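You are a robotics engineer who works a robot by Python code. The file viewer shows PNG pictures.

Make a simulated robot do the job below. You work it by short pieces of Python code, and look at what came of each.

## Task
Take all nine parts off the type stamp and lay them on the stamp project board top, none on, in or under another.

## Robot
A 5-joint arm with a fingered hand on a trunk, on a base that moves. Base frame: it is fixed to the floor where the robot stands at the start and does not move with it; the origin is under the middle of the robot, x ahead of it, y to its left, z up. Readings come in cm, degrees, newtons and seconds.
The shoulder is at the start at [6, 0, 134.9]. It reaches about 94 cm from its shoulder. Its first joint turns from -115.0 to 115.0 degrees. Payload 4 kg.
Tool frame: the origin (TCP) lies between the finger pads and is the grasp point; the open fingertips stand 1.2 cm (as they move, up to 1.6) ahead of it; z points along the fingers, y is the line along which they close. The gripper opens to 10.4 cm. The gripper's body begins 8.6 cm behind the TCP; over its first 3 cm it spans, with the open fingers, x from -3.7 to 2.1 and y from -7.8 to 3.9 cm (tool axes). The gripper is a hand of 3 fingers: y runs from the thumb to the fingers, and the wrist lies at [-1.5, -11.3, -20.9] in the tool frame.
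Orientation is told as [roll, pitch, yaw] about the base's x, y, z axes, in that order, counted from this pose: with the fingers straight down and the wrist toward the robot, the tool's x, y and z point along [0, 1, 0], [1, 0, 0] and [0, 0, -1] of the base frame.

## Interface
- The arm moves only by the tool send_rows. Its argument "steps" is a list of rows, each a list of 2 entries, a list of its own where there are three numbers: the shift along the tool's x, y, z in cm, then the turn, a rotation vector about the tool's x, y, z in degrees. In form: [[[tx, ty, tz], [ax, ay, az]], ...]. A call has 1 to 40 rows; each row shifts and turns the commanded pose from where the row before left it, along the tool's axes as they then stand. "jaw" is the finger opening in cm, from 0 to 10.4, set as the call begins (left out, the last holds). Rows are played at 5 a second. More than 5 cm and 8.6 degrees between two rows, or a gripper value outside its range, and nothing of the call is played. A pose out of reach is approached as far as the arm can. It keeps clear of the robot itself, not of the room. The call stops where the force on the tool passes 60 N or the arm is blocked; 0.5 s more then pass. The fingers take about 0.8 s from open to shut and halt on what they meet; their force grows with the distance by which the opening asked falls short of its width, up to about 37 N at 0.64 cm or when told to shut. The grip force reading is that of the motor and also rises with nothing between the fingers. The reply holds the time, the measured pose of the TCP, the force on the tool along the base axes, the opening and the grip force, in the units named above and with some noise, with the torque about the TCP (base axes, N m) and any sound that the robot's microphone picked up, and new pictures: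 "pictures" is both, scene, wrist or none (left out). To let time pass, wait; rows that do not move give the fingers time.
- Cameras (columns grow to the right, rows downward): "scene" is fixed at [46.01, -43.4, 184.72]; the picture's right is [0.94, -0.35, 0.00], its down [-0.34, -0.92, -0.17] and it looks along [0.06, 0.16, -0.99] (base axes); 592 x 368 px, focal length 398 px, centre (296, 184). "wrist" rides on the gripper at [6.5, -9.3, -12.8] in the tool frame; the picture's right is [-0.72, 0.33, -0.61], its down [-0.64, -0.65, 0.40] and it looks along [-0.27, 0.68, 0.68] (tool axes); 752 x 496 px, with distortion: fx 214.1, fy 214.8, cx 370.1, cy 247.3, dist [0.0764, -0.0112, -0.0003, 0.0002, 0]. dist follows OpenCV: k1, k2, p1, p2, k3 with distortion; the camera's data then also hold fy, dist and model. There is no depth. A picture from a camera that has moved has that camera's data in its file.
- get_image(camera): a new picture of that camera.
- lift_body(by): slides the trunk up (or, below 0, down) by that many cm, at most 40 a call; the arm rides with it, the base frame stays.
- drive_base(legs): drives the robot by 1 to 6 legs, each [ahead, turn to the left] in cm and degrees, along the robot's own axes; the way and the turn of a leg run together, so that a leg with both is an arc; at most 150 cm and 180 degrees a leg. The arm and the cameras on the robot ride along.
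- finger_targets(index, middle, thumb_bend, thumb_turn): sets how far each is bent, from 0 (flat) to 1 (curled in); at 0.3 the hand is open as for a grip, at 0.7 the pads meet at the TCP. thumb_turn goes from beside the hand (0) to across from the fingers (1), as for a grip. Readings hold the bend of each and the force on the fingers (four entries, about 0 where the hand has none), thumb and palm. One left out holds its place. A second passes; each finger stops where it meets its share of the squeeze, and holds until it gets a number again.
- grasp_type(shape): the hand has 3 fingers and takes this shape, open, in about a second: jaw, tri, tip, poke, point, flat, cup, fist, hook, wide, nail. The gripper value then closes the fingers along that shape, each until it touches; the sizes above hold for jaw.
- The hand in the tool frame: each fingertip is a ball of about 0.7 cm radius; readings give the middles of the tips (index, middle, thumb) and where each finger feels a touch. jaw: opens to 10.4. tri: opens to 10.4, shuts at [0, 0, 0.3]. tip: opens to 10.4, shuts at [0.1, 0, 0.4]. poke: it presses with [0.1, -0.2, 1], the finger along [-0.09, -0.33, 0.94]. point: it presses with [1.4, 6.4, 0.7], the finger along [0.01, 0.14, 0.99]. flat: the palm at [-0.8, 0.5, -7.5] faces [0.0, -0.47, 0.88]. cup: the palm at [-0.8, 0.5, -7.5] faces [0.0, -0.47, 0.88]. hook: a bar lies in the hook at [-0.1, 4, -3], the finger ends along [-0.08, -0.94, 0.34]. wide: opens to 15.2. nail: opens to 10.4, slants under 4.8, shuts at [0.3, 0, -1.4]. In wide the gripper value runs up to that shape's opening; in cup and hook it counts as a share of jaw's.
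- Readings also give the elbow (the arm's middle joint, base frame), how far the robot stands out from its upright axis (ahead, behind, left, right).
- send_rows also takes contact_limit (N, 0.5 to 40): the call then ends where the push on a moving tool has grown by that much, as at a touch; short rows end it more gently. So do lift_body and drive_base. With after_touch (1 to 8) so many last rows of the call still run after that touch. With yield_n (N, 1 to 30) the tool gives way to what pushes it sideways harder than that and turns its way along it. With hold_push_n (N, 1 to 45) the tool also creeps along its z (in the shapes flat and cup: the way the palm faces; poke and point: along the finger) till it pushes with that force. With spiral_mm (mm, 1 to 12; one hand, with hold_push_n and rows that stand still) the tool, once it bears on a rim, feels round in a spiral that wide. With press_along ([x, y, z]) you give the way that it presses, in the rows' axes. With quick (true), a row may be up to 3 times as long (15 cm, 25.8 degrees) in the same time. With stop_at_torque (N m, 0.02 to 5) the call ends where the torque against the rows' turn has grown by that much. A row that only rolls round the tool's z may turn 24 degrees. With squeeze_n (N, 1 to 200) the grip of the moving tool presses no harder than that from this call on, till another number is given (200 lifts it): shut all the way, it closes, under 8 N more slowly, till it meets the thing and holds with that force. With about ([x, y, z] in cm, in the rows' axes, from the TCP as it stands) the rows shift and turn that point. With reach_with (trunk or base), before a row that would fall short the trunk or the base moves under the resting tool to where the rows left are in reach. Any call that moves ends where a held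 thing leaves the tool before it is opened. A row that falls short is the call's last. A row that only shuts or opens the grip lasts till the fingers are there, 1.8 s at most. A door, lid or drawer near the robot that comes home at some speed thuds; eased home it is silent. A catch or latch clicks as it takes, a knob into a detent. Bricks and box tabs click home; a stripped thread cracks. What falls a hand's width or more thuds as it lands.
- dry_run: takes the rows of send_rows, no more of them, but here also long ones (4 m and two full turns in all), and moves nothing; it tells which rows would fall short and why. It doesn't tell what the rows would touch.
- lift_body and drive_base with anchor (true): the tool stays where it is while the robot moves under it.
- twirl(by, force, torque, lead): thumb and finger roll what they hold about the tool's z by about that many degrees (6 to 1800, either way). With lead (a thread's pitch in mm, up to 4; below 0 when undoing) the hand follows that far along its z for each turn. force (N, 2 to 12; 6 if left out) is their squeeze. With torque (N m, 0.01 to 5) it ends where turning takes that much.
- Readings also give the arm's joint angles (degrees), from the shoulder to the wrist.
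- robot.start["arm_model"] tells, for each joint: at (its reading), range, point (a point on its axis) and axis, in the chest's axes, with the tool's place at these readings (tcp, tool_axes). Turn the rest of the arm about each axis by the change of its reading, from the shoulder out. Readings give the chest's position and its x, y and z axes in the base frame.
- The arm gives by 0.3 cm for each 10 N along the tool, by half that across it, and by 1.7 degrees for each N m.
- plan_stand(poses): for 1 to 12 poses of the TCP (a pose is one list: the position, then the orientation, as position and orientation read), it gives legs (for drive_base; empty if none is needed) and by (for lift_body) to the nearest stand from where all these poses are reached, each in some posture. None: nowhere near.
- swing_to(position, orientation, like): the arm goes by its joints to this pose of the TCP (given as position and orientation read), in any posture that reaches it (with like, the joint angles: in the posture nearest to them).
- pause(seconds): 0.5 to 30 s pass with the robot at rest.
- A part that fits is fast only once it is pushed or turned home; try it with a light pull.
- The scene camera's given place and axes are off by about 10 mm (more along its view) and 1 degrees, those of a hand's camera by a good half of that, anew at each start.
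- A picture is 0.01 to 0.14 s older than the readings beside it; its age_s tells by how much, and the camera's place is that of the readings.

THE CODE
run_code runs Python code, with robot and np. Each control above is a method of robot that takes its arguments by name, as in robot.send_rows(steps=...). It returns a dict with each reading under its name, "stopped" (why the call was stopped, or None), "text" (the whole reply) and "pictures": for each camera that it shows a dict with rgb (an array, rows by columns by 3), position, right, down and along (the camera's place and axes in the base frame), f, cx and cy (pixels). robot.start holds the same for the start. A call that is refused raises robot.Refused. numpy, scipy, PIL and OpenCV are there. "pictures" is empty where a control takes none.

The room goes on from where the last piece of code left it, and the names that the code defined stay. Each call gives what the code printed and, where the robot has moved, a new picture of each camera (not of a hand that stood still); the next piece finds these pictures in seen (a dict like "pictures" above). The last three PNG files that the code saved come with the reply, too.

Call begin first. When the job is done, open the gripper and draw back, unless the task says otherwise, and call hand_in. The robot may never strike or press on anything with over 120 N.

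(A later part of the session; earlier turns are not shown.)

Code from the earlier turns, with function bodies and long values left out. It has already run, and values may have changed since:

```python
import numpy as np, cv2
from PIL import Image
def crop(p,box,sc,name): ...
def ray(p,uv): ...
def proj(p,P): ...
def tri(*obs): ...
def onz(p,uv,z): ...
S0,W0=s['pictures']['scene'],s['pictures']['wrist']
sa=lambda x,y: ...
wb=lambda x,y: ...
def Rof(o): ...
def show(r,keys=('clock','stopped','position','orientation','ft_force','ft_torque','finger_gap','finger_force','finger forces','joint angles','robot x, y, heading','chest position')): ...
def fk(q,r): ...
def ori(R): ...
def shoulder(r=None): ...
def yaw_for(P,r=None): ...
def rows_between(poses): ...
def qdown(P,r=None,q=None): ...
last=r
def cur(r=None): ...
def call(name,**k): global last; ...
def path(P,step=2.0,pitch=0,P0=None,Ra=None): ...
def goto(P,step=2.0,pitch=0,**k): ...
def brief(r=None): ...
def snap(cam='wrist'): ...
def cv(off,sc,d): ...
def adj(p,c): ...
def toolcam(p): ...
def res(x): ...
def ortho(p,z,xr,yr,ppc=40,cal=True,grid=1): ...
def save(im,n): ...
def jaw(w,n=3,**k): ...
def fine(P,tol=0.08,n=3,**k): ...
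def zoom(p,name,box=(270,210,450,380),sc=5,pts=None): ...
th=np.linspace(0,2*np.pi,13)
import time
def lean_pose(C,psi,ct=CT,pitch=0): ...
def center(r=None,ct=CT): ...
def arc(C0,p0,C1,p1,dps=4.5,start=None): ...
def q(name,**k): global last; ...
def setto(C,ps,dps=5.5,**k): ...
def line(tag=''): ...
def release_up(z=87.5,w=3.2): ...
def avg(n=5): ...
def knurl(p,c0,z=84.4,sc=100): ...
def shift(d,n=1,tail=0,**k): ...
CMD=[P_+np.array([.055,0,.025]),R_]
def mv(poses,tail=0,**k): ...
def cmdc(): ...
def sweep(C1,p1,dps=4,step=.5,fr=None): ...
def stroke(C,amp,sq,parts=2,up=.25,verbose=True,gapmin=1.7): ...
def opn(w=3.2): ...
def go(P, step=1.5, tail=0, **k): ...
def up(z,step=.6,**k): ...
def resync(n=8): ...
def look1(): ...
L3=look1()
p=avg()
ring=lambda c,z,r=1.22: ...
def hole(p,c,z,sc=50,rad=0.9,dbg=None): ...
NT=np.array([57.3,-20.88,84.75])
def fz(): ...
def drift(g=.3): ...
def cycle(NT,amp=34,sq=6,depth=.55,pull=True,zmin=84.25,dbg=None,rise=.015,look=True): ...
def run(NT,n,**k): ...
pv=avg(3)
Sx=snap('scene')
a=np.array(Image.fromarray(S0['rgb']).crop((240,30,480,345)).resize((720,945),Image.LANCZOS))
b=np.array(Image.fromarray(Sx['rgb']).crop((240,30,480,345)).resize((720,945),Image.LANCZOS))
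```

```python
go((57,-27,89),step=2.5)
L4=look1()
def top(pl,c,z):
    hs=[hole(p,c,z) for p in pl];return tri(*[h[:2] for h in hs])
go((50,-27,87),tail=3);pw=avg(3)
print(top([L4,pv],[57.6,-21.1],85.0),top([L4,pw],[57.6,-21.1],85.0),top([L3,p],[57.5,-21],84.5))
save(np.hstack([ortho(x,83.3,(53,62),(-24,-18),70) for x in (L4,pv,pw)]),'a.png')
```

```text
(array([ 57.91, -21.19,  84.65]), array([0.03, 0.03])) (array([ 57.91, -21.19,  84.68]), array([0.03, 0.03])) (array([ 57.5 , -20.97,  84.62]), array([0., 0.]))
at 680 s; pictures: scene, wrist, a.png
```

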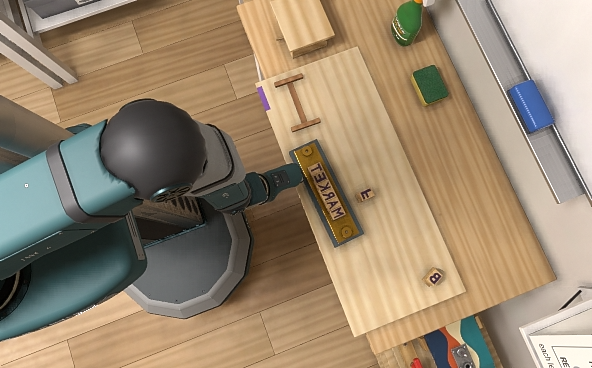

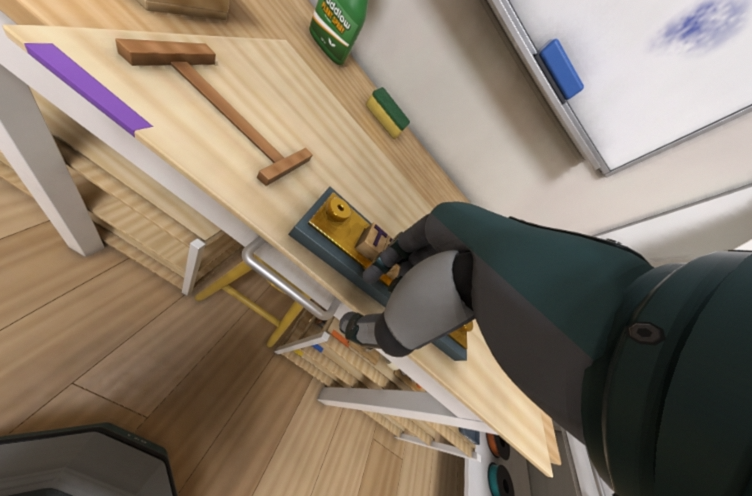

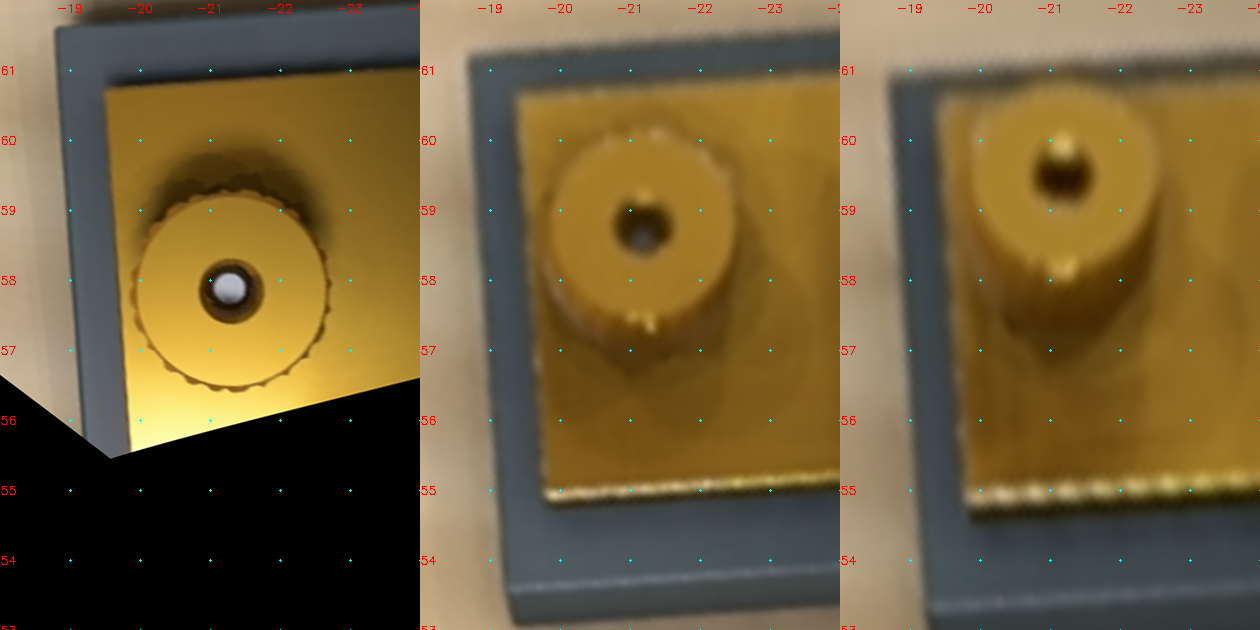

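```python
def Fm(): return np.array(last.get('mean force',last['ft_force']))
def cycle(NT,amp=34,sq=6,depth=.4,pull=True,zmin=84.3,dbg=None,rise=.012,look=True,dps=4.2):
    C=NT-[0,0,depth];C[2]=max(C[2],zmin);p0=yaw_for(C)
    U=C+[0,0,.3]
    c0,ps0=cmdc()
    mv(sweep(U,ps0,step=.5)+sweep(U,p0-amp,dps=5.2,fr=(U,ps0)),tail=2)
    if last['stopped'] or np.linalg.norm(Fm())>3: line('ret');return 'stop'
    e=cur()[0]-CMD[0];drift(.7 if np.abs(e).max()>.2 else .45);X=None
    if look:
        pa,uv,sco=hole(snap(),NT,NT[2],dbg=dbg);X=onz(pa,uv,NT[2])
    mv(sweep(C,p0-amp),tail=3,jaw=0,squeeze_n=sq);g0=last['finger_gap'];F0=Fm();tc0=last.get('touch');z0=center()[0][2]
    if g0<1.5 or last['stopped'] or np.linalg.norm(F0)>5: line('bad grip');return 'stop'
    E=C+[0,0,.02]
    mv(sweep(E,p0+amp,dps=dps),tail=2);T=last['ft_torque'][2];F1=Fm();g1=last['finger_gap'];tc=last.get('touch')
    if g1<1.5 or last['stopped'] or np.linalg.norm(F1)>6: line('lost/force');return 'stop'
    pl=[]
    if pull:
        z1=center()[0][2]
        for k in (1,2,3):
            mv(sweep(E+[0,0,.05+.17*k],p0+amp,step=.12),tail=2);pl.append((round(center()[0][2]-z1,2),round(fz(),1)))
            if fz()<-1.0 or fz()-F1[2]<-1.6 or last['finger_gap']<1.5 or last['stopped']:break
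        else:
            line('FREE?');print(pl);return 'free'
        if last['finger_gap']<1.5 or last['stopped']: line('lost in pull');return 'stop'
    mv([],tail=2,jaw=3.2)
    if look and sco>25 and np.linalg.norm((X-NT)[:2])<1: NT[:2]+=.3*(X-NT)[:2]
    NT[2]+=rise
    tz=lambda t:[x and x[2] for x in t[::2]] if t else None
    print(f"t{last['clock']} e{e} z{z0:.2f} gap{g0},{g1} F{F0}{F1} T{T} tz{tz(tc0)}{tz(tc)} pull{[(float(a),float(b)) for a,b in pl]} X{X if X is None else X[:2]} NT{NT}")
    return 'ok'
def prof(p,c,z):
    c,ph,pol=knurl(p,c,z);g=pol[20:36].astype(float).sum(2).mean(0)
    from scipy.ndimage import gaussian_filter1d as gf
    g=g/gf(g,15,mode='wrap')-1
    return g,pol
def turned(g1,g2):
    sel=np.arange(2*130,2*290);out=[]
    for sft in range(-20,300):
        idx=sel[(sel-sft>=2*100)&(sel-sft<2*300)]
        if len(idx)>100: out.append((round(float(np.corrcoef(g2[idx],g1[idx-sft])[0,1]),2),sft/2))
    pk=[o for i,o in enumerate(out[1:-1],1) if o[0]>=out[i-1][0] and o[0]>out[i+1][0]]
    return sorted(pk)[::-1][:5]
NT[:]=[57.85,-21.17,84.8]
go((*NT[:2],87.5));mv(sweep(NT+[0,0,.2],yaw_for(NT)),tail=2);drift(.5)
st=cycle(NT)
if st=='ok':
    up(87.5);go((*NT[:2],87.5));L5=look1()
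    g4,p4=prof(L4,NT,84.7);g5,p5=prof(L5,NT,84.7);print(turned(g4,g5))
    save(cv2.resize(np.vstack([p4,p5]),None,fx=1.8,fy=2),'a.png')
```

```text
t692.7 e[ 0.03  0.01 -0.06] z84.31 gap1.95,2.04 F[ 0.35 -0.25  0.13][2.5  0.62 0.78] T0.0 tz[0.5, 0.36][0.38, 0.33] pull[(0.08, -1.0)] X[ 57.7 -21.1] NT[ 57.8  -21.15  84.81]
[(0.5, 14.0), (0.49, -1.5), (0.34, 28.5), (0.32, 134.5), (0.1, 120.0)]
at 700 s; pictures: scene, wrist, a.png
```

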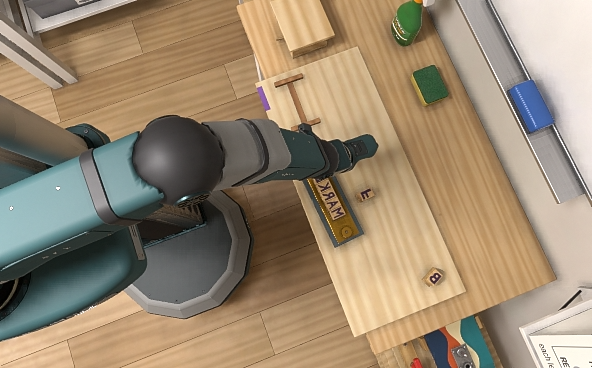

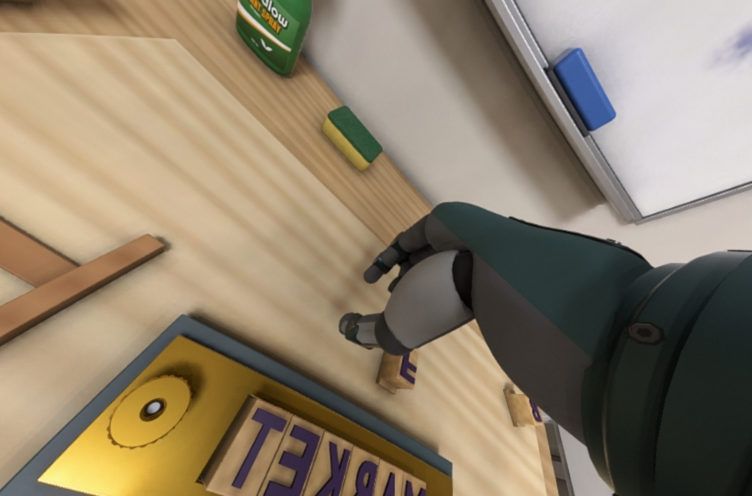

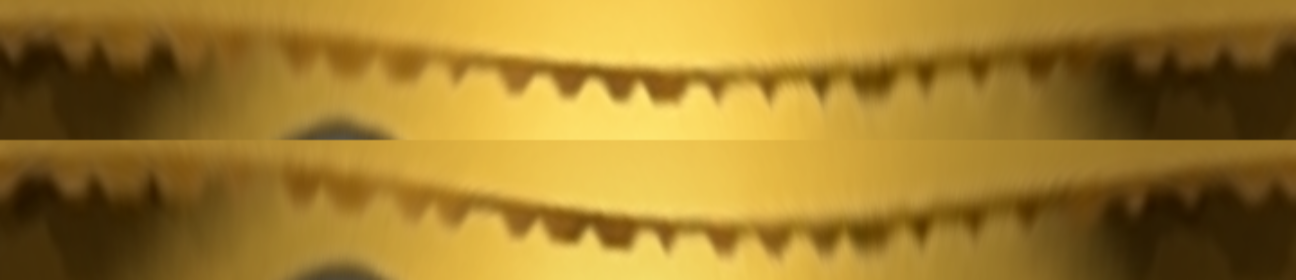

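```python
go((*NT[:2],87.5));mv(sweep(NT+[0,0,.2],yaw_for(NT)),tail=2);drift(.5)
run(NT,12,amp=36,rise=.015)
zoom(snap(),'b.png',box=(310,250,410,350),sc=8)
```

```text
t714.3 e[ 0.   -0.08  0.02] z84.39 gap2.01,2.01 F[ 0.68 -0.3   0.56][2.83 0.87 2.12] T0.03 tz[0.34, 0.34][0.38, 0.39] pull[(0.16, -1.1)] X[ 57.61 -21.12] NT[ 57.75 -21.14  84.83]
t725.4 e[-0.   -0.06 -0.06] z84.46 gap2.45,2.34 F[0.54 0.1  0.24][ 1.86 -0.79  1.53] T-0.01 tz[0.42, 0.2][0.41, 0.37] pull[(0.04, -1.5)] X[ 57.56 -21.15] NT[ 57.69 -21.14  84.84]
t736.8 e[ 0.02  0.   -0.  ] z84.42 gap2.22,2.1 F[ 0.99 -0.34 -0.11][ 2.27 -0.63  1.13] T0.01 tz[0.47, 0.2][0.34, 0.4] pull[(0.17, -1.0)] X[ 57.52 -21.01] NT[ 57.64 -21.1   84.86]
t748.3 e[-0.05  0.11  0.08] z84.51 gap2.58,2.5 F[ 0.77 -0.58  0.46][ 1.64 -1.41  1.72] T-0.03 tz[0.32, 0.29][0.32, 0.21] pull[(0.23, -0.8)] X[ 57.41 -21.13] NT[ 57.57 -21.11  84.87]
t760.1 e[-0.2   0.07  0.04] z84.30 gap2.23,2.27 F[ 1.03 -0.31 -0.08][ 4.54 -0.11  1.54] T0.0 tz[0.46, 0.24][0.39, 0.27] pull[(0.2, -1.1)] X[ 57.56 -21.04] NT[ 57.57 -21.09  84.89]
t771.6 e[ 0.06 -0.12  0.05] z84.48 gap2.3,2.14 F[ 1.3  -0.46  0.15][2.76 0.35 1.35] T0.03 tz[0.37, 0.27][0.39, 0.22] pull[(0.14, -0.9)] X[ 57.48 -21.06] NT[ 57.54 -21.08  84.9 ]
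t783.1 e[ 0.01 -0.04 -0.02] z84.54 gap2.16,2.36 F[ 0.88 -0.23  0.22][ 1.77 -0.74  1.07] T-0.01 tz[0.41, 0.27][0.33, 0.22] pull[(0.06, -1.0)] X[ 57.45 -21.09] NT[ 57.51 -21.09  84.92]
t794.4 e[0.08 0.08 0.02] z84.53 gap2.56,2.45 F[0.   0.09 0.14][ 1.52 -2.42  1.01] T-0.02 tz[0.41, 0.33][0.28, 0.28] pull[(0.21, -1.4)] X[ 57.52 -20.93] NT[ 57.52 -21.04  84.93]
t805.7 e[-0.03 -0.01  0.06] z84.58 gap2.63,2.49 F[ 0.37 -0.18  0.31][ 0.78 -2.87  1.09] T-0.06 tz[0.44, 0.29][0.31, 0.3] pull[(0.35, -1.2)] X[ 57.51 -20.87] NT[ 57.51 -20.99  84.95]
t817.2 e[0.08 0.09 0.21] z84.41 gap2.34,2.14 F[ 0.39 -0.14  0.22][-0.37 -0.18  2.06] T0.0 tz[0.42, 0.32][0.35, 0.31] pull[(0.13, -0.8)] X[ 57.46 -21.  ] NT[ 57.5  -20.99  84.96]
t828.5 e[-0.01 -0.14 -0.1 ] z84.46 gap2.28,2.04 F[ 1.17 -0.79  0.39][ 1.83 -1.61  1.67] T-0.01 tz[0.4, 0.28][0.43, 0.24] pull[(0.03, -1.1)] X[ 57.51 -20.98] NT[ 57.5  -20.99  84.98]
t839.8 e[-0.1   0.06 -0.03] z84.61 gap2.18,2.0 F[ 1.3  -0.79  0.28][ 1.85 -1.51  1.63] T0.03 tz[0.38, 0.25][0.42, 0.24] pull[(0.11, -1.0)] X[ 57.35 -21.04] NT[ 57.46 -21.    84.99]
ok wall 323
at 840 s; pictures: scene, wrist, a.png, b.png
```

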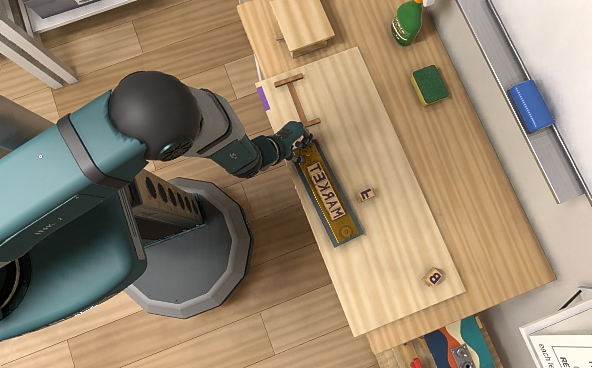

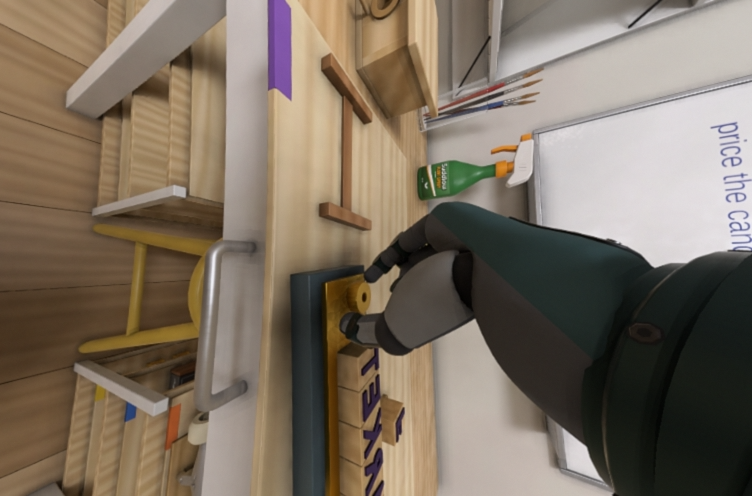

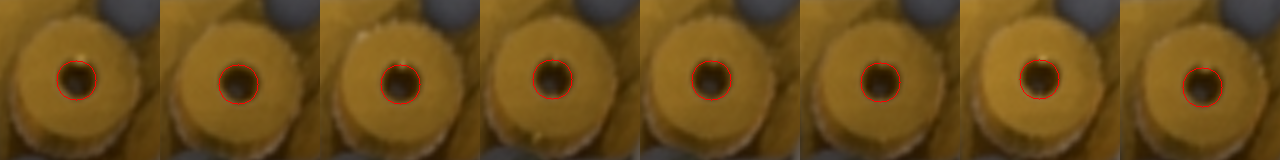

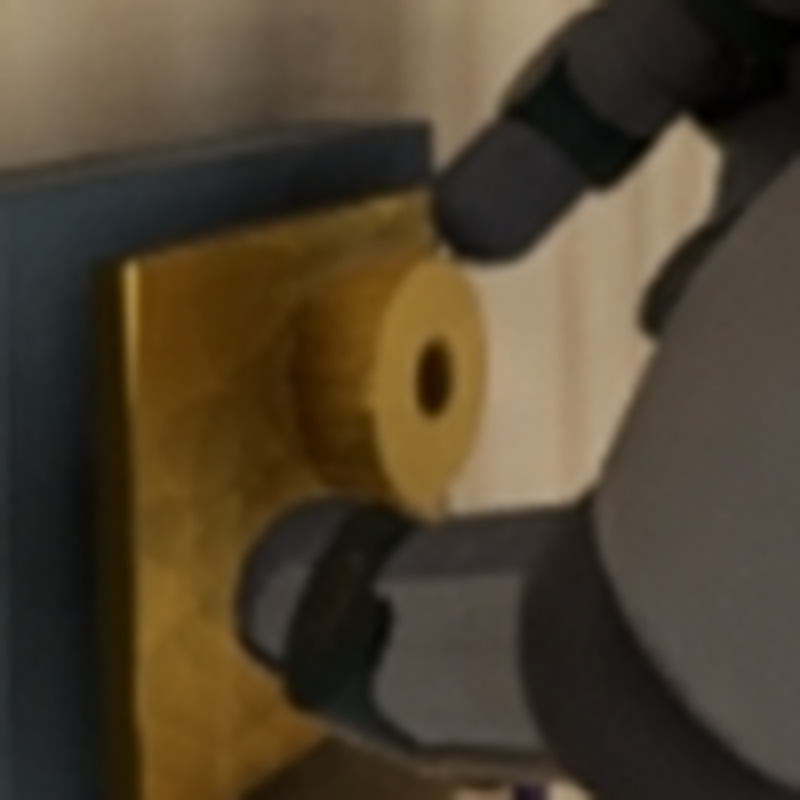

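```python
BIAS=np.array([.16,0,0])
def cycle(NT,amp=36,sq=6,depth=.5,pull=True,zmin=84.3,dbg=None,rise=.015,look=True,dps=4.4):
    C=NT-[0,0,depth];C[2]=max(C[2],zmin);p0=yaw_for(C)
    U=C+[0,0,.3]
    c0,ps0=cmdc()
    mv(sweep(U,ps0,step=.5)+sweep(U,p0-amp,dps=5.0,fr=(U,ps0)),tail=2)
    if last['stopped'] or np.linalg.norm(Fm())>3: line('ret');return 'stop'
    e=cur()[0]-CMD[0];drift(.7 if np.abs(e).max()>.2 else .45);X=None
    if look:
        pa,uv,sco=hole(snap(),NT,NT[2],dbg=dbg);X=onz(pa,uv,NT[2])+BIAS
        if sco<25 or np.linalg.norm(X-NT)>.55: print('nut moved?',X,sco);return 'moved'
    mv(sweep(C,p0-amp),tail=3,jaw=0,squeeze_n=sq);g0=last['finger_gap'];F0=Fm();tc0=last.get('touch');z0=center()[0][2]
    if g0<1.5 or last['stopped'] or np.linalg.norm(F0)>5: line('bad grip');return 'stop'
    E=C+[0,0,.05]
    mv(sweep(E,p0+amp,dps=dps),tail=2);T=last['ft_torque'][2];F1=Fm();g1=last['finger_gap'];tc=last.get('touch')
    if g1<1.5 or last['stopped'] or np.linalg.norm(F1)>6.5: line('lost/force');return 'stop'
    pl=[]
    if pull:
        z1=center()[0][2]
        for k in (1,2,3,4):
            mv(sweep(E+[0,0,.1+.15*k],p0+amp,step=.13),tail=2);pl.append((round(center()[0][2]-z1,2),round(fz(),1)))
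            if fz()<-1.15 or last['finger_gap']<1.5 or last['stopped']:break
        else:
            line('FREE?');print(pl);return 'free'
        if last['finger_gap']<1.5 or last['stopped']: line('lost in pull');return 'stop'
    mv([],tail=2,jaw=3.2)
    if look: NT[:2]+=.3*(X-NT)[:2]
    NT[2]+=rise
    tz=lambda t:[x and x[2] for x in t[::2]] if t else None
    print(f"t{last['clock']} z{z0:.2f} gap{g0},{g1} F{F0}{F1} T{T} tz{tz(tc0)}{tz(tc)} pull{[(float(a),float(b)) for a,b in pl]} NT{NT}")
    return 'ok'
NT[0]+=.14
run(NT,16)
zoom(snap(),'b.png',box=(310,250,410,350),sc=8)
```

```text
t851.1 z84.39 gap1.99,1.99 F[ 1.12 -0.29  0.04][ 2.54 -0.03  0.56] T-0.03 tz[0.43, 0.29][0.33, 0.31] pull[(0.27, -1.8)] NT[ 57.55 -20.98  85.01]
FREE? t863.6 C[ 57.63 -20.76  85.11] psi44.1 F[-1.08, 1.05, 0.4] T[0.01, -0.01, -0.01] gap1.86 ff[5.2, 0.0, 5.3] touch[[0.04, 1.19, 0.44], None, [0.0, -1.33, 0.29]] 
[(np.float64(0.4), -1.0), (np.float64(0.46), -0.5), (np.float64(0.71), -1.1), (np.float64(0.78), 0.4)]
free wall 53
at 864 s; pictures: scene, wrist, a.png, b.png
```

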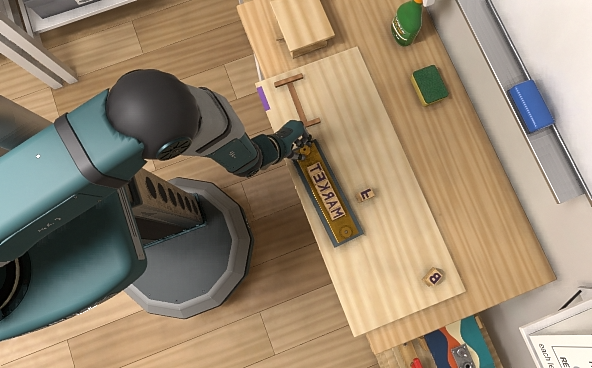

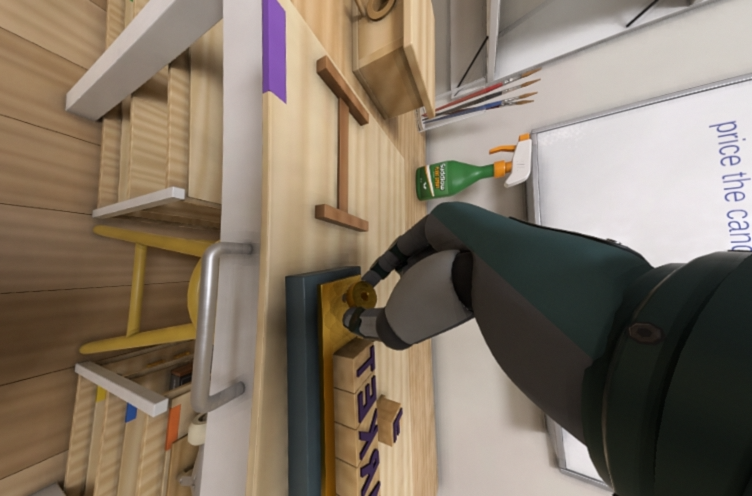

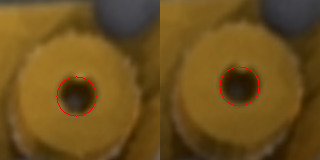

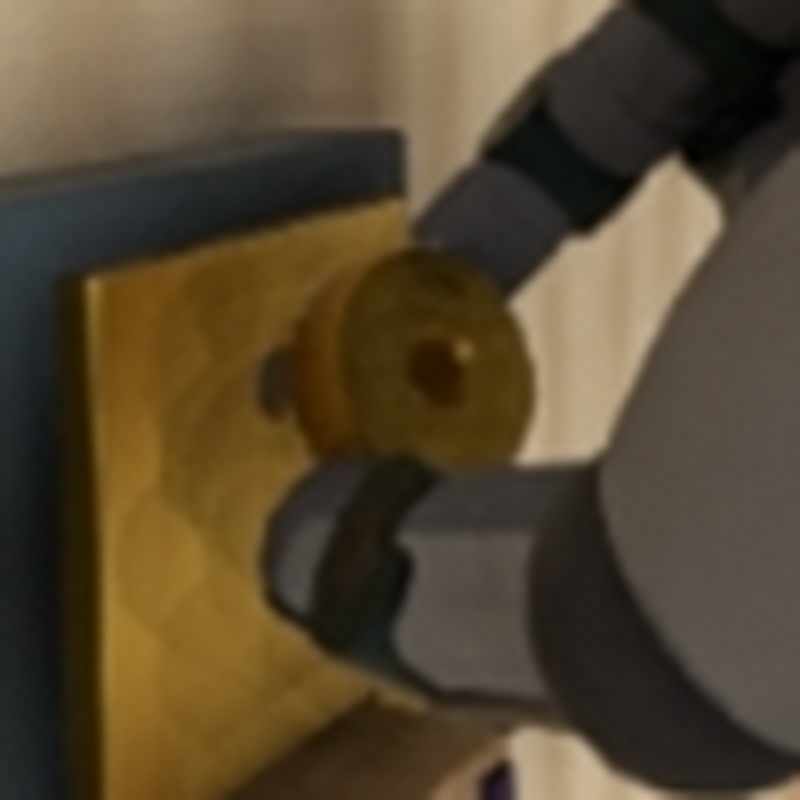

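```python
up(CMD[0][2]+3,step=.3,tail=2);line()
C,ps=cmdc();mv(sweep(C,yaw_for(C),dps=4),tail=2,jaw=0,squeeze_n=7);line()
go((70,-12,87),step=1.2,tail=2);line();drift(.7)
p=avg(3)
Rr=cur()[1];Pp=cur()[0]
zoom(p,'a.png',box=(320,255,410,345),sc=9,pts=[Pp+Rr@np.array([1.22*np.cos(t),1.22*np.sin(t),-.15]) for t in th])
```

```text
t866.1 C[ 57.71 -21.03  88.24] psi44.1 F[0.1, 0.28, -0.14] T[-0.01, 0.04, 0.01] gap1.93 ff[5.8, 0.1, 5.7] touch[[-0.07, 1.21, 0.38], None, [-0.08, -1.32, 0.29]] 
 t868.4 C[ 57.65 -21.08  88.09] psi8.3 F[-0.31, -0.28, -0.28] T[0.0, 0.04, 0.02] gap2.06 ff[6.7, 0.0, 6.5] touch[[0.03, 1.2, 0.4], None, [0.08, -1.29, 0.34]] 
 t871.5 C[ 70.07 -11.92  86.67] psi13.9 F[0.04, 0.34, -0.2] T[0.04, 0.01, -0.01] gap2.11 ff[6.8, 0.0, 6.9] touch[[-0.02, 1.26, 0.4], None, [-0.01, -1.2, 0.27]]
at 872 s; pictures: scene, wrist, a.png
```

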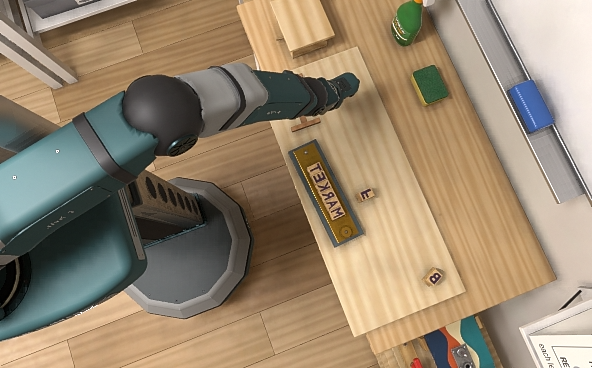

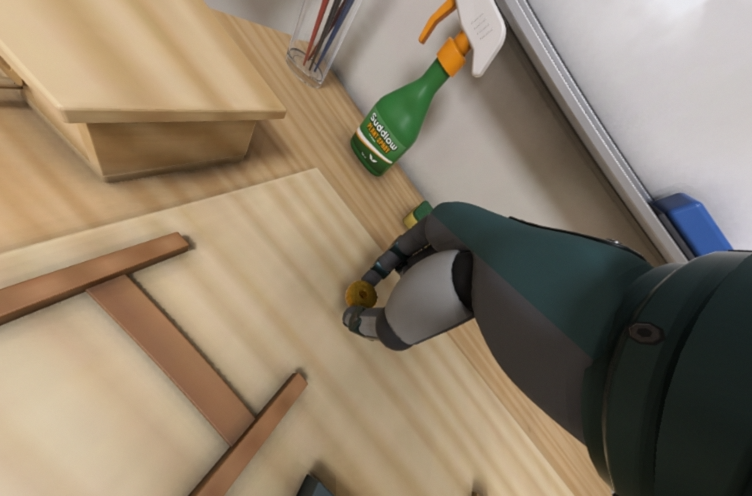

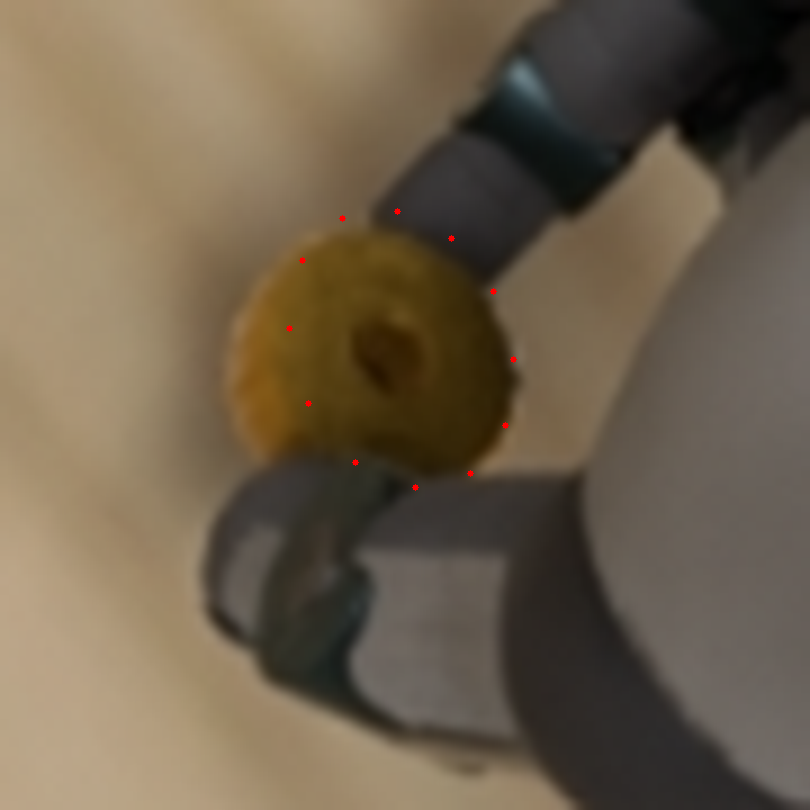

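```python
go((70,-12,83.2),step=.8,tail=1)
up(81.8,step=.12,contact_limit=2.5);line('touch')
mv([],tail=3,jaw=3.6);line('open')
up(87,step=.7,tail=2);line()
zoom(snap(),'a.png',box=(280,230,420,350),sc=6)
```

```text
touch t875.8 C[ 70.07 -11.99  81.79] psi13.9 F[0.2, 0.1, 1.3] T[0.01, -0.04, -0.03] gap2.1 ff[6.9, 0.0, 6.3] touch[[0.05, 1.28, 0.41], None, [0.15, -1.3, 0.33]] stopped in row 12: the force on the tool changed by as much as was ask
open t877.5 C[ 70.07 -11.99  81.74] psi13.9 F[0.07, 0.0, 1.06] T[0.01, 0.01, 0.02] gap3.06 ff[0.0, 0.0, 0.9] touch[None, None, [0.4, -2.12, 0.99]] 
 t879.5 C[ 70.13 -12.13  86.5 ] psi13.9 F[-0.35, -0.22, -0.05] T[0.03, 0.0, 0.0] gap3.6 ff[0.0, 0.0, 0.0] touchNone
at 880 s; pictures: scene, wrist, a.png
```

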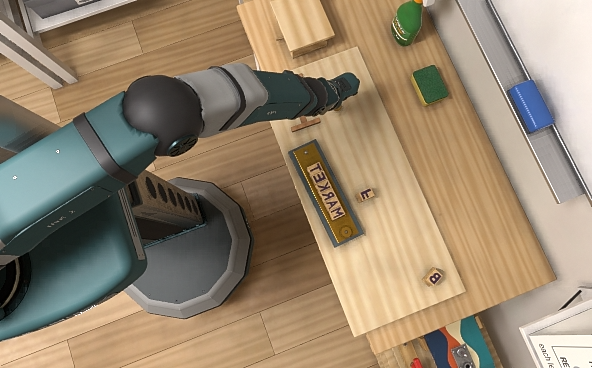

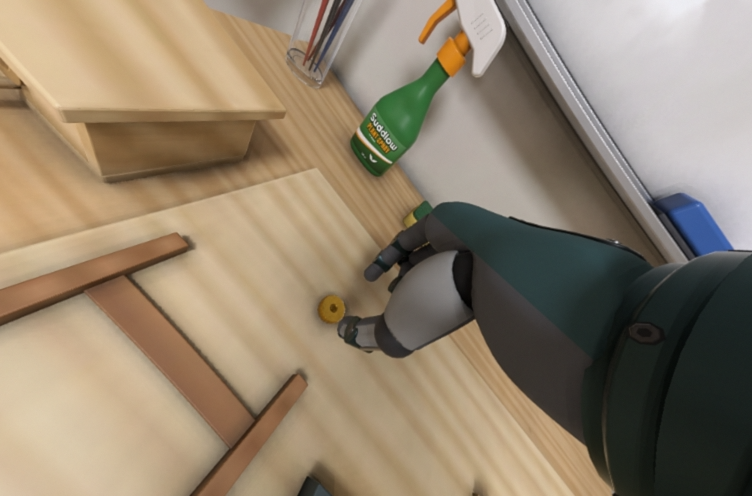

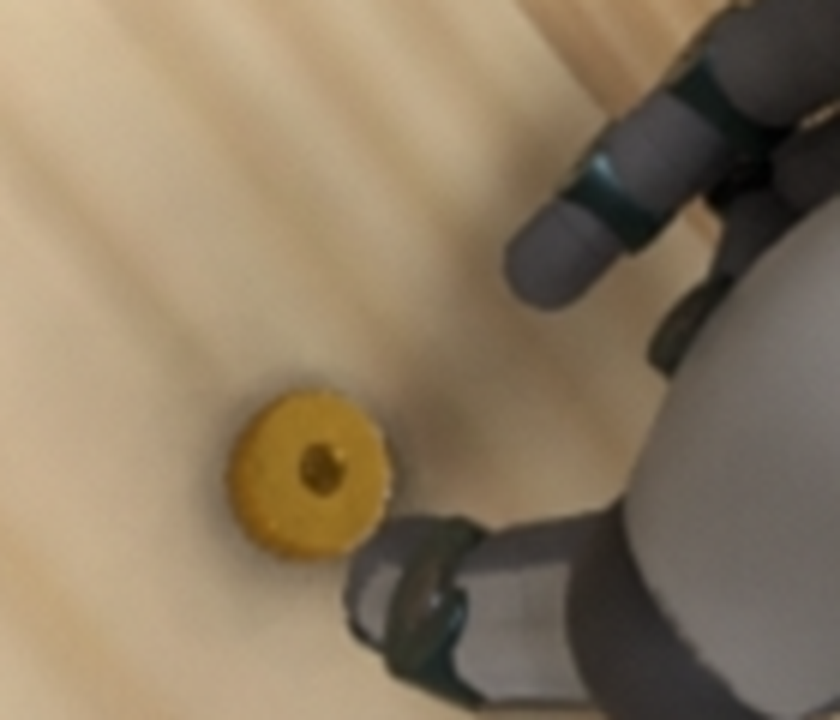

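```python
go((66,-14,90),tail=1)
q('drive_base',legs=[[12,0]]);CMD[:]=cur();print(last['robot x, y, heading'],shoulder(),last['stopped'])
mv([],tail=2,jaw=3.3)
go((59,-48,89),step=2);print(resync())
go((57,-49,87.5),tail=3);pv=avg(3)
go((69,-50,87.5));go((69,-50,83.6),step=1,tail=3);L6=avg(3);go((69,-50,87.5))
print(top([L6,pv],[59.35,-43.6],84.45))
save(np.hstack([ortho(x,84.45,(55,64),(-47,-39),70) for x in (L6,pv)]),'a.png')
```

```text
[3.51, -36.14, -90.9] [  3.55 -42.12 134.96] None
[ 0.02 -0.01  0.02]
(array([ 59.32, -43.46,  84.58]), array([0.06, 0.06]))
at 898 s; pictures: scene, wrist, a.png
```

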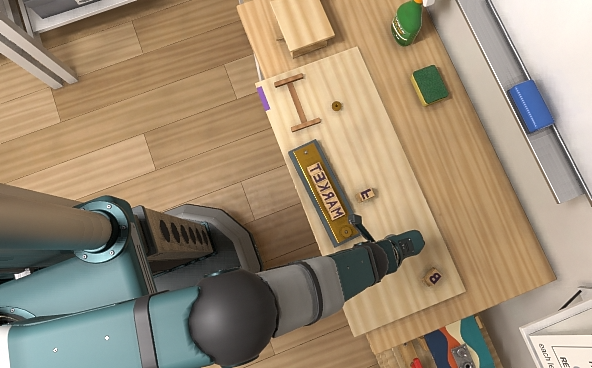

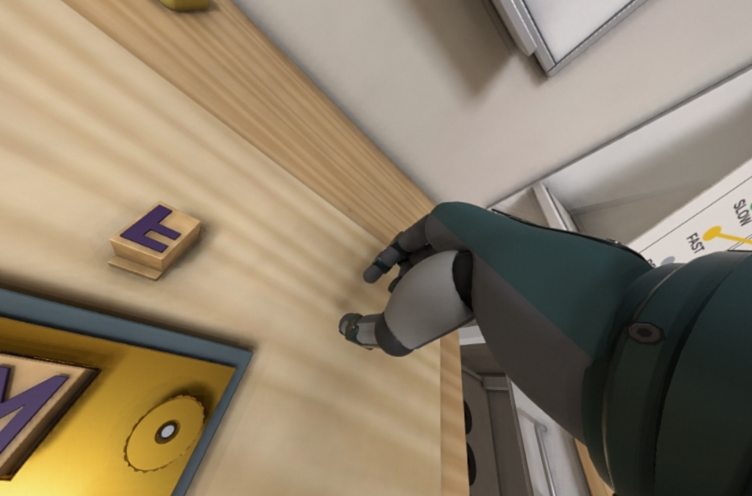

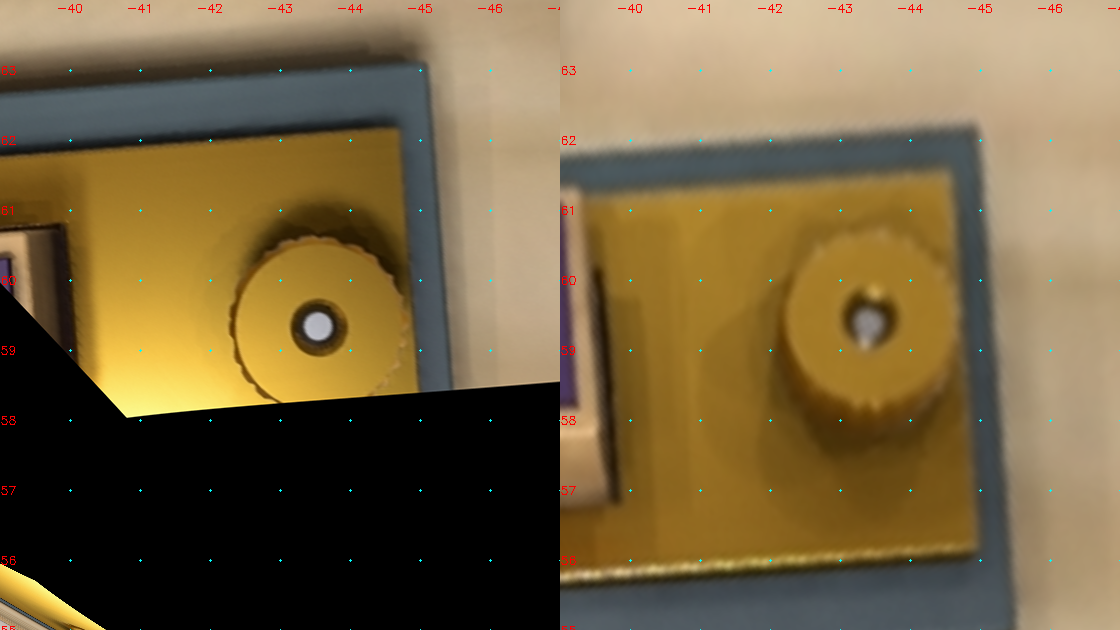

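```python
NT=np.array([59.35,-43.46,84.45])
go((*NT[:2],87.5));mv(sweep(NT+[0,0,1.3],yaw_for(NT)),tail=2);drift(.4)
mv(sweep(NT+[0,0,.2],yaw_for(NT),step=.3),tail=2);line();drift(.4)
for i in range(3):
    ok=stroke(np.r_[NT[:2],84.2],20,13,parts=3,up=.35,gapmin=1.6)
    if not ok:break
    mv([],tail=2,jaw=3.2);C,ps=cmdc();mv(sweep(C+[0,0,.4],ps),tail=2);print(cur()[0]-CMD[0]);drift(.5)
zoom(snap(),'b.png',box=(310,250,410,350),sc=8)
```

```text
t902.3 C[ 59.43 -43.4   84.77] psi-2.8 F[0.46, 0.4, -0.32] T[-0.02, 0.02, 0.01] gap3.23 ff[0.0, 0.1, 0.0] touchNone 
shut t905.3 C[ 59.28 -43.65  84.21] psi-22.9 F[0.23, -0.24, 0.72] T[-0.02, -0.04, 0.0] gap2.21 ff[7.7, 0.0, 5.9] touch[[0.03, 1.32, 0.46], None, [0.09, -1.3, 0.26]] 
   t906.9 C[ 59.23 -43.7   84.19] psi-9.8 F[1.87, -2.05, 0.17] T[0.02, -0.05, -0.04] gap2.22 ff[12.2, 0.0, 9.3] touch[[0.15, 1.29, 0.38], None, [0.18, -1.15, 0.23]] 
   t908.4 C[ 59.42 -43.73  84.26] psi3.8 F[1.17, -2.67, 0.75] T[-0.01, -0.08, -0.05] gap2.09 ff[13.0, 0.0, 10.1] touch[[0.1, 1.3, 0.38], None, [0.18, -1.16, 0.24]] 
   t909.9 C[ 59.39 -43.56  84.09] psi17.1 F[2.4, -1.9, -0.07] T[0.0, -0.08, -0.04] gap2.05 ff[12.9, 0.0, 9.9] touch[[0.1, 1.25, 0.5], None, [0.0, -1.12, 0.21]] 
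[ 0.04 -0.16  0.05]
shut t916.5 C[ 59.35 -43.54  84.14] psi-22.8 F[0.44, -0.3, 0.11] T[-0.01, -0.02, 0.0] gap2.22 ff[4.8, 0.0, 3.7] touch[[0.16, 1.32, 0.4], None, [0.08, -1.24, 0.27]] 
   t918.0 C[ 59.3  -43.56  84.14] psi-9.4 F[1.99, -1.02, -1.39] T[0.03, -0.03, -0.06] gap2.24 ff[11.5, 0.0, 9.1] touch[[0.02, 1.36, 0.31], None, [0.08, -1.13, 0.18]] 
   t919.5 C[ 59.37 -43.49  84.19] psi3.9 F[2.47, -2.23, 0.05] T[0.02, -0.07, -0.05] gap2.2 ff[12.8, 0.1, 10.0] touch[[0.07, 1.38, 0.46], None, [-0.03, -1.25, 0.26]] 
   t921.0 C[ 59.42 -43.51  84.22] psi17.2 F[2.48, -2.05, 2.51] T[0.02, -0.05, -0.05] gap2.18 ff[13.8, 0.0, 9.8] touch[[0.01, 1.37, 0.54], None, [-0.02, -1.17, 0.21]] 
[-0.04 -0.03 -0.2 ]
shut t928.4 C[ 59.23 -43.38  84.27] psi-22.8 F[-0.17, -0.38, 0.08] T[-0.01, 0.01, 0.02] gap2.29 ff[10.9, 0.0, 10.7] touch[[-0.01, 1.28, 0.46], None, [0.1, -1.22, 0.3]] 
   t929.9 C[ 59.05 -43.47  84.15] psi-9.7 F[0.96, -0.51, 0.3] T[-0.03, 0.03, -0.04] gap2.22 ff[5.4, 0.1, 4.2] touch[[0.15, 1.47, 0.3], None, [0.2, -1.07, 0.3]] 
   t931.4 C[ 59.08 -43.49  84.13] psi3.5 F[1.99, -2.56, 0.88] T[0.04, 0.01, -0.04] gap2.15 ff[11.9, 0.1, 9.3] touch[[0.13, 1.45, 0.41], None, [0.07, -1.06, 0.25]] 
   t932.9 C[ 59.34 -43.6   84.21] psi16.8 F[2.1, -3.63, 0.28] T[-0.01, -0.04, -0.06] gap2.14 ff[11.5, 0.0, 10.1] touch[[0.05, 1.41, 0.38], None, [0.03, -1.14, 0.22]] 
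[-0.23  0.09  0.02]
at 935 s; pictures: scene, wrist, b.png
```

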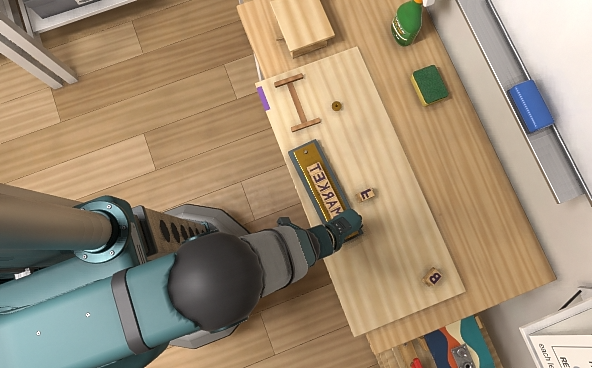

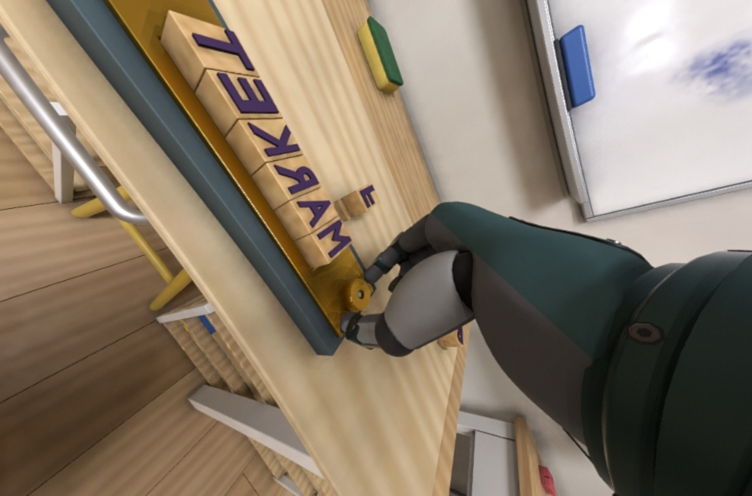

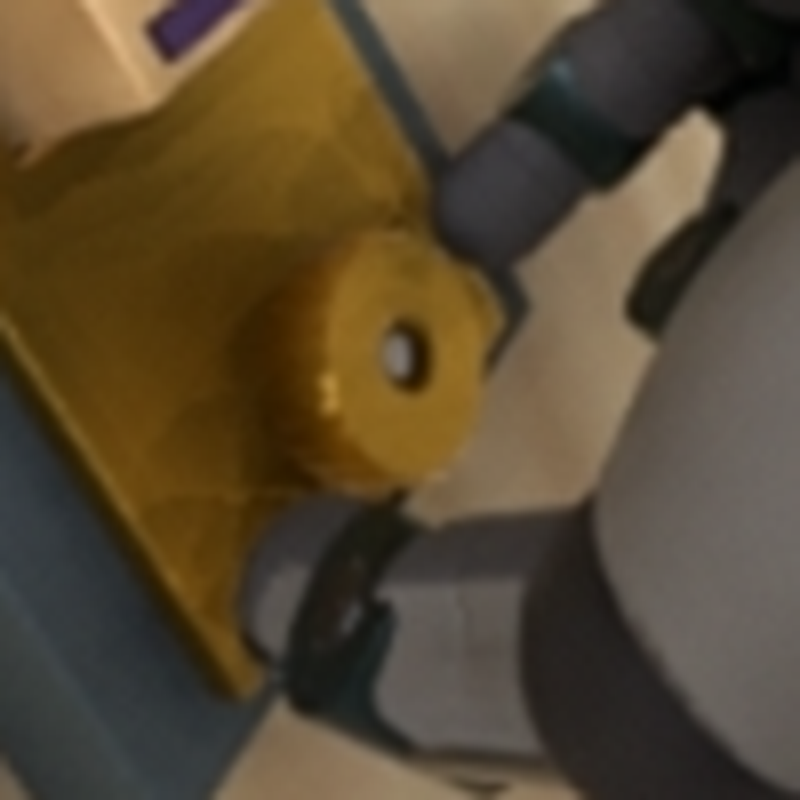

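```python
NT[2]=84.5
st=run(NT,4,amp=30,sq=9,pull=False,zmin=84.26,rise=.012)
if st=='ok': st=run(NT,10,amp=36,sq=6,pull=False,zmin=84.3,rise=.014)
zoom(snap(),'b.png',box=(310,250,410,350),sc=8)
```

```text
t944.1 z84.31 gap2.04,1.87 F[ 0.08 -0.75  0.44][ 2.83 -2.23 -0.18] T-0.03 tz[0.33, 0.24][0.38, 0.14] pull[] NT[ 59.3  -43.43  84.51]
t953.4 z84.17 gap2.35,2.23 F[ 0.41 -0.13 -0.04][ 2.22  0.55 -0.22] T-0.03 tz[0.41, 0.32][0.41, 0.2] pull[] NT[ 59.28 -43.39  84.52]
t962.6 z84.25 gap2.29,2.25 F[ 0.34 -0.65  0.3 ][ 2.41 -0.56  1.53] T-0.06 tz[0.43, 0.3][0.32, 0.19] pull[] NT[ 59.26 -43.33  84.54]
t971.5 z84.07 gap2.06,2.18 F[0.5  0.39 1.21][0.52 0.02 0.17] T-0.04 tz[0.47, 0.35][0.37, 0.3] pull[] NT[ 59.25 -43.3   84.55]
ok wall 101
t981.9 z84.23 gap2.27,2.12 F[ 0.53 -0.06  0.11][1.4  0.46 0.15] T0.0 tz[0.45, 0.37][0.42, 0.3] pull[] NT[ 59.21 -43.28  84.56]
t992.3 z84.31 gap2.06,2.19 F[ 0.83 -0.85  0.59][ 2.13 -0.49  0.35] T0.0 tz[0.44, 0.38][0.41, 0.27] pull[] NT[ 59.19 -43.26  84.58]
t1002.8 z84.35 gap2.48,2.36 F[ 0.74 -0.09  0.51][ 1.36 -0.15  0.95] T-0.02 tz[0.34, 0.19][0.29, 0.33] pull[] NT[ 59.19 -43.27  84.59]
t1013.4 z84.37 gap1.93,1.83 F[-0.07 -0.3   0.49][ 1.31 -0.13  0.38] T-0.04 tz[0.39, 0.26][0.37, 0.47] pull[] NT[ 59.19 -43.26  84.6 ]
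t1023.9 z84.27 gap2.02,2.01 F[ 1.78 -1.    0.5 ][ 2.81 -0.44  0.28] T-0.01 tz[0.45, 0.23][0.37, 0.31] pull[] NT[ 59.17 -43.3   84.62]
t1034.1 z84.31 gap2.1,1.91 F[ 1.33 -0.78  0.13][ 3.59 -0.97  1.78] T0.01 tz[0.38, 0.32][0.41, 0.33] pull[] NT[ 59.23 -43.26  84.63]
t1044.2 z84.34 gap1.94,1.9 F[ 1.09 -1.05  0.18][1.3  1.36 0.88] T-0.04 tz[0.58, 0.25][0.56, 0.3] pull[] NT[ 59.21 -43.26  84.65]
t1055.0 z84.23 gap2.28,2.16 F[0.42 0.11 0.23][0.64 0.51 0.96] T-0.02 tz[0.37, 0.22][0.37, 0.41] pull[] NT[ 59.2  -43.21  84.66]
t1065.2 z84.27 gap2.34,2.15 F[ 0.18 -0.55  1.03][ 0.81 -0.53  0.81] T-0.02 tz[0.41, 0.45][0.39, 0.37] pull[] NT[ 59.18 -43.18  84.67]
t1075.6 z84.45 gap2.2,1.97 F[ 1.03  0.04 -0.06][2.36 0.17 1.66] T-0.02 tz[0.38, 0.2][0.38, 0.36] pull[] NT[ 59.14 -43.2   84.69]
ok wall 272
at 1076 s; pictures: scene, wrist, a.png, b.png
```

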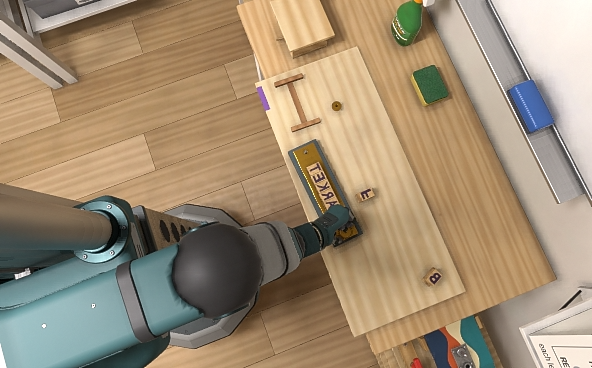

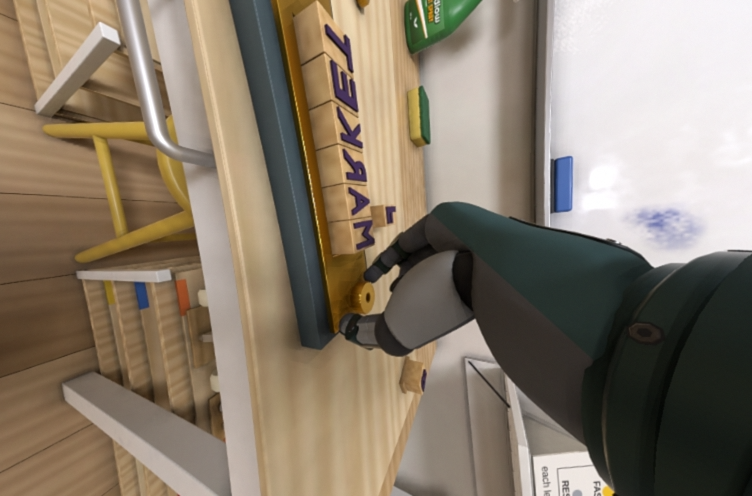

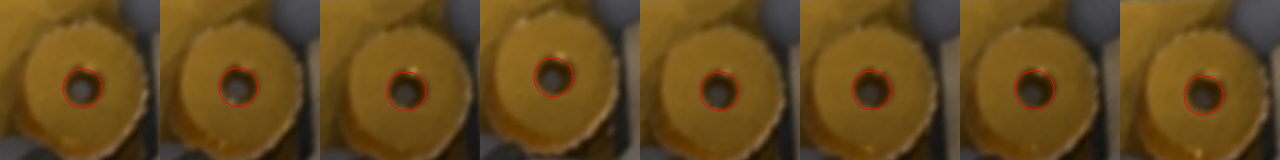

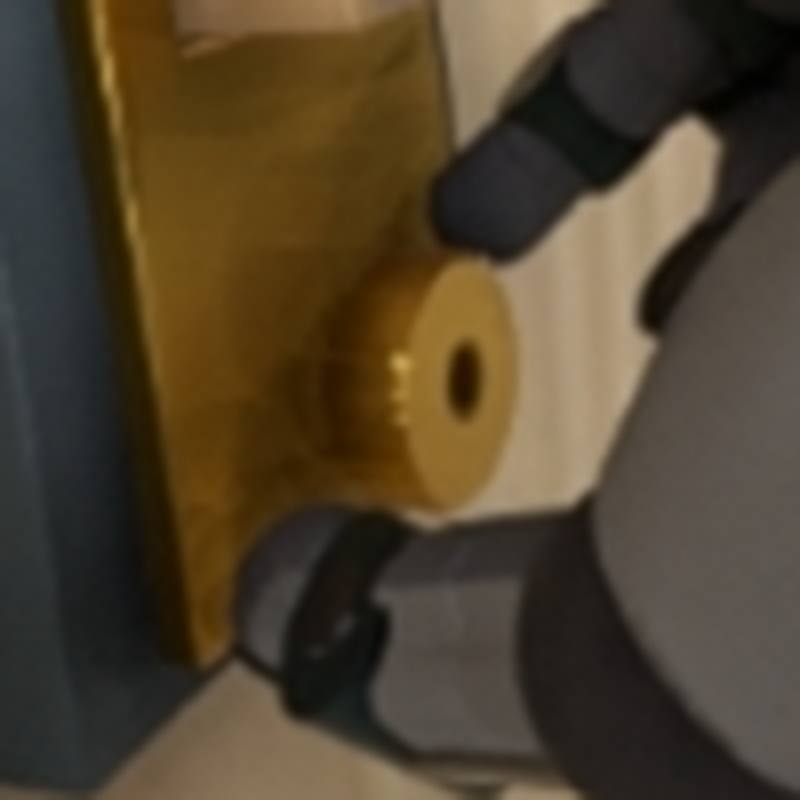

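```python
BIAS=np.array([.22,-.03,0])
st=run(NT,18,amp=36,sq=6,pull=True,zmin=84.28,rise=.015,depth=.55)
zoom(snap(),'b.png',box=(310,250,410,350),sc=8)
```

```text
t1087.0 z84.28 gap2.08,1.88 F[ 1.07 -0.86  0.56][ 1.59 -0.5   0.64] T-0.03 tz[0.42, 0.27][0.41, 0.33] pull[(0.16, -2.4)] NT[ 59.14 -43.19  84.7 ]
t1098.3 z84.45 gap1.9,1.92 F[ 1.55 -0.75  0.66][1.77 0.04 0.4 ] T0.01 tz[0.43, 0.27][0.34, 0.28] pull[(-0.03, -2.8)] NT[ 59.13 -43.23  84.72]
t1109.8 z84.33 gap2.11,2.1 F[-0.22  0.49  0.41][-0.18 -1.07  1.34] T-0.03 tz[0.39, 0.24][0.44, 0.48] pull[(0.18, -2.9)] NT[ 59.14 -43.24  84.73]
t1121.4 z84.24 gap2.0,2.23 F[-0.6   0.72  1.34][0.04 0.24 0.22] T-0.01 tz[0.34, 0.49][0.34, 0.27] pull[(0.24, -2.9)] NT[ 59.13 -43.26  84.75]
t1132.7 z84.32 gap1.91,1.97 F[-0.07 -0.23  0.47][ 0.95 -1.4   1.2 ] T-0.03 tz[0.31, 0.31][0.37, 0.31] pull[(-0.02, -2.2)] NT[ 59.2  -43.27  84.76]
t1144.1 z84.25 gap2.08,2.07 F[0.28 0.13 0.29][ 1.96 -0.54  1.  ] T-0.05 tz[0.37, 0.4][0.38, 0.37] pull[(0.08, -3.6)] NT[ 59.22 -43.29  84.78]
t1156.1 z84.23 gap1.77,1.82 F[-0.29  0.17  1.55][-0.56  1.57  1.35] T-0.04 tz[0.56, 0.41][0.61, 0.37] pull[(-0.07, -2.4)] NT[ 59.22 -43.29  84.79]
FREE? t1168.7 C[ 59.3  -43.25  84.93] psi33.4 F[-0.05, -0.3, -0.42] T[-0.02, -0.03, -0.01] gap2.23 ff[3.2, 0.1, 3.3] touch[[-0.06, 1.32, 0.37], None, [0.01, -1.25, 0.3]] 
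[(np.float64(0.14), -0.5), (np.float64(0.24), -0.8), (np.float64(0.56), -0.6), (np.float64(0.71), -0.4)]
free wall 226
at 1169 s; pictures: scene, wrist, a.png, b.png
```

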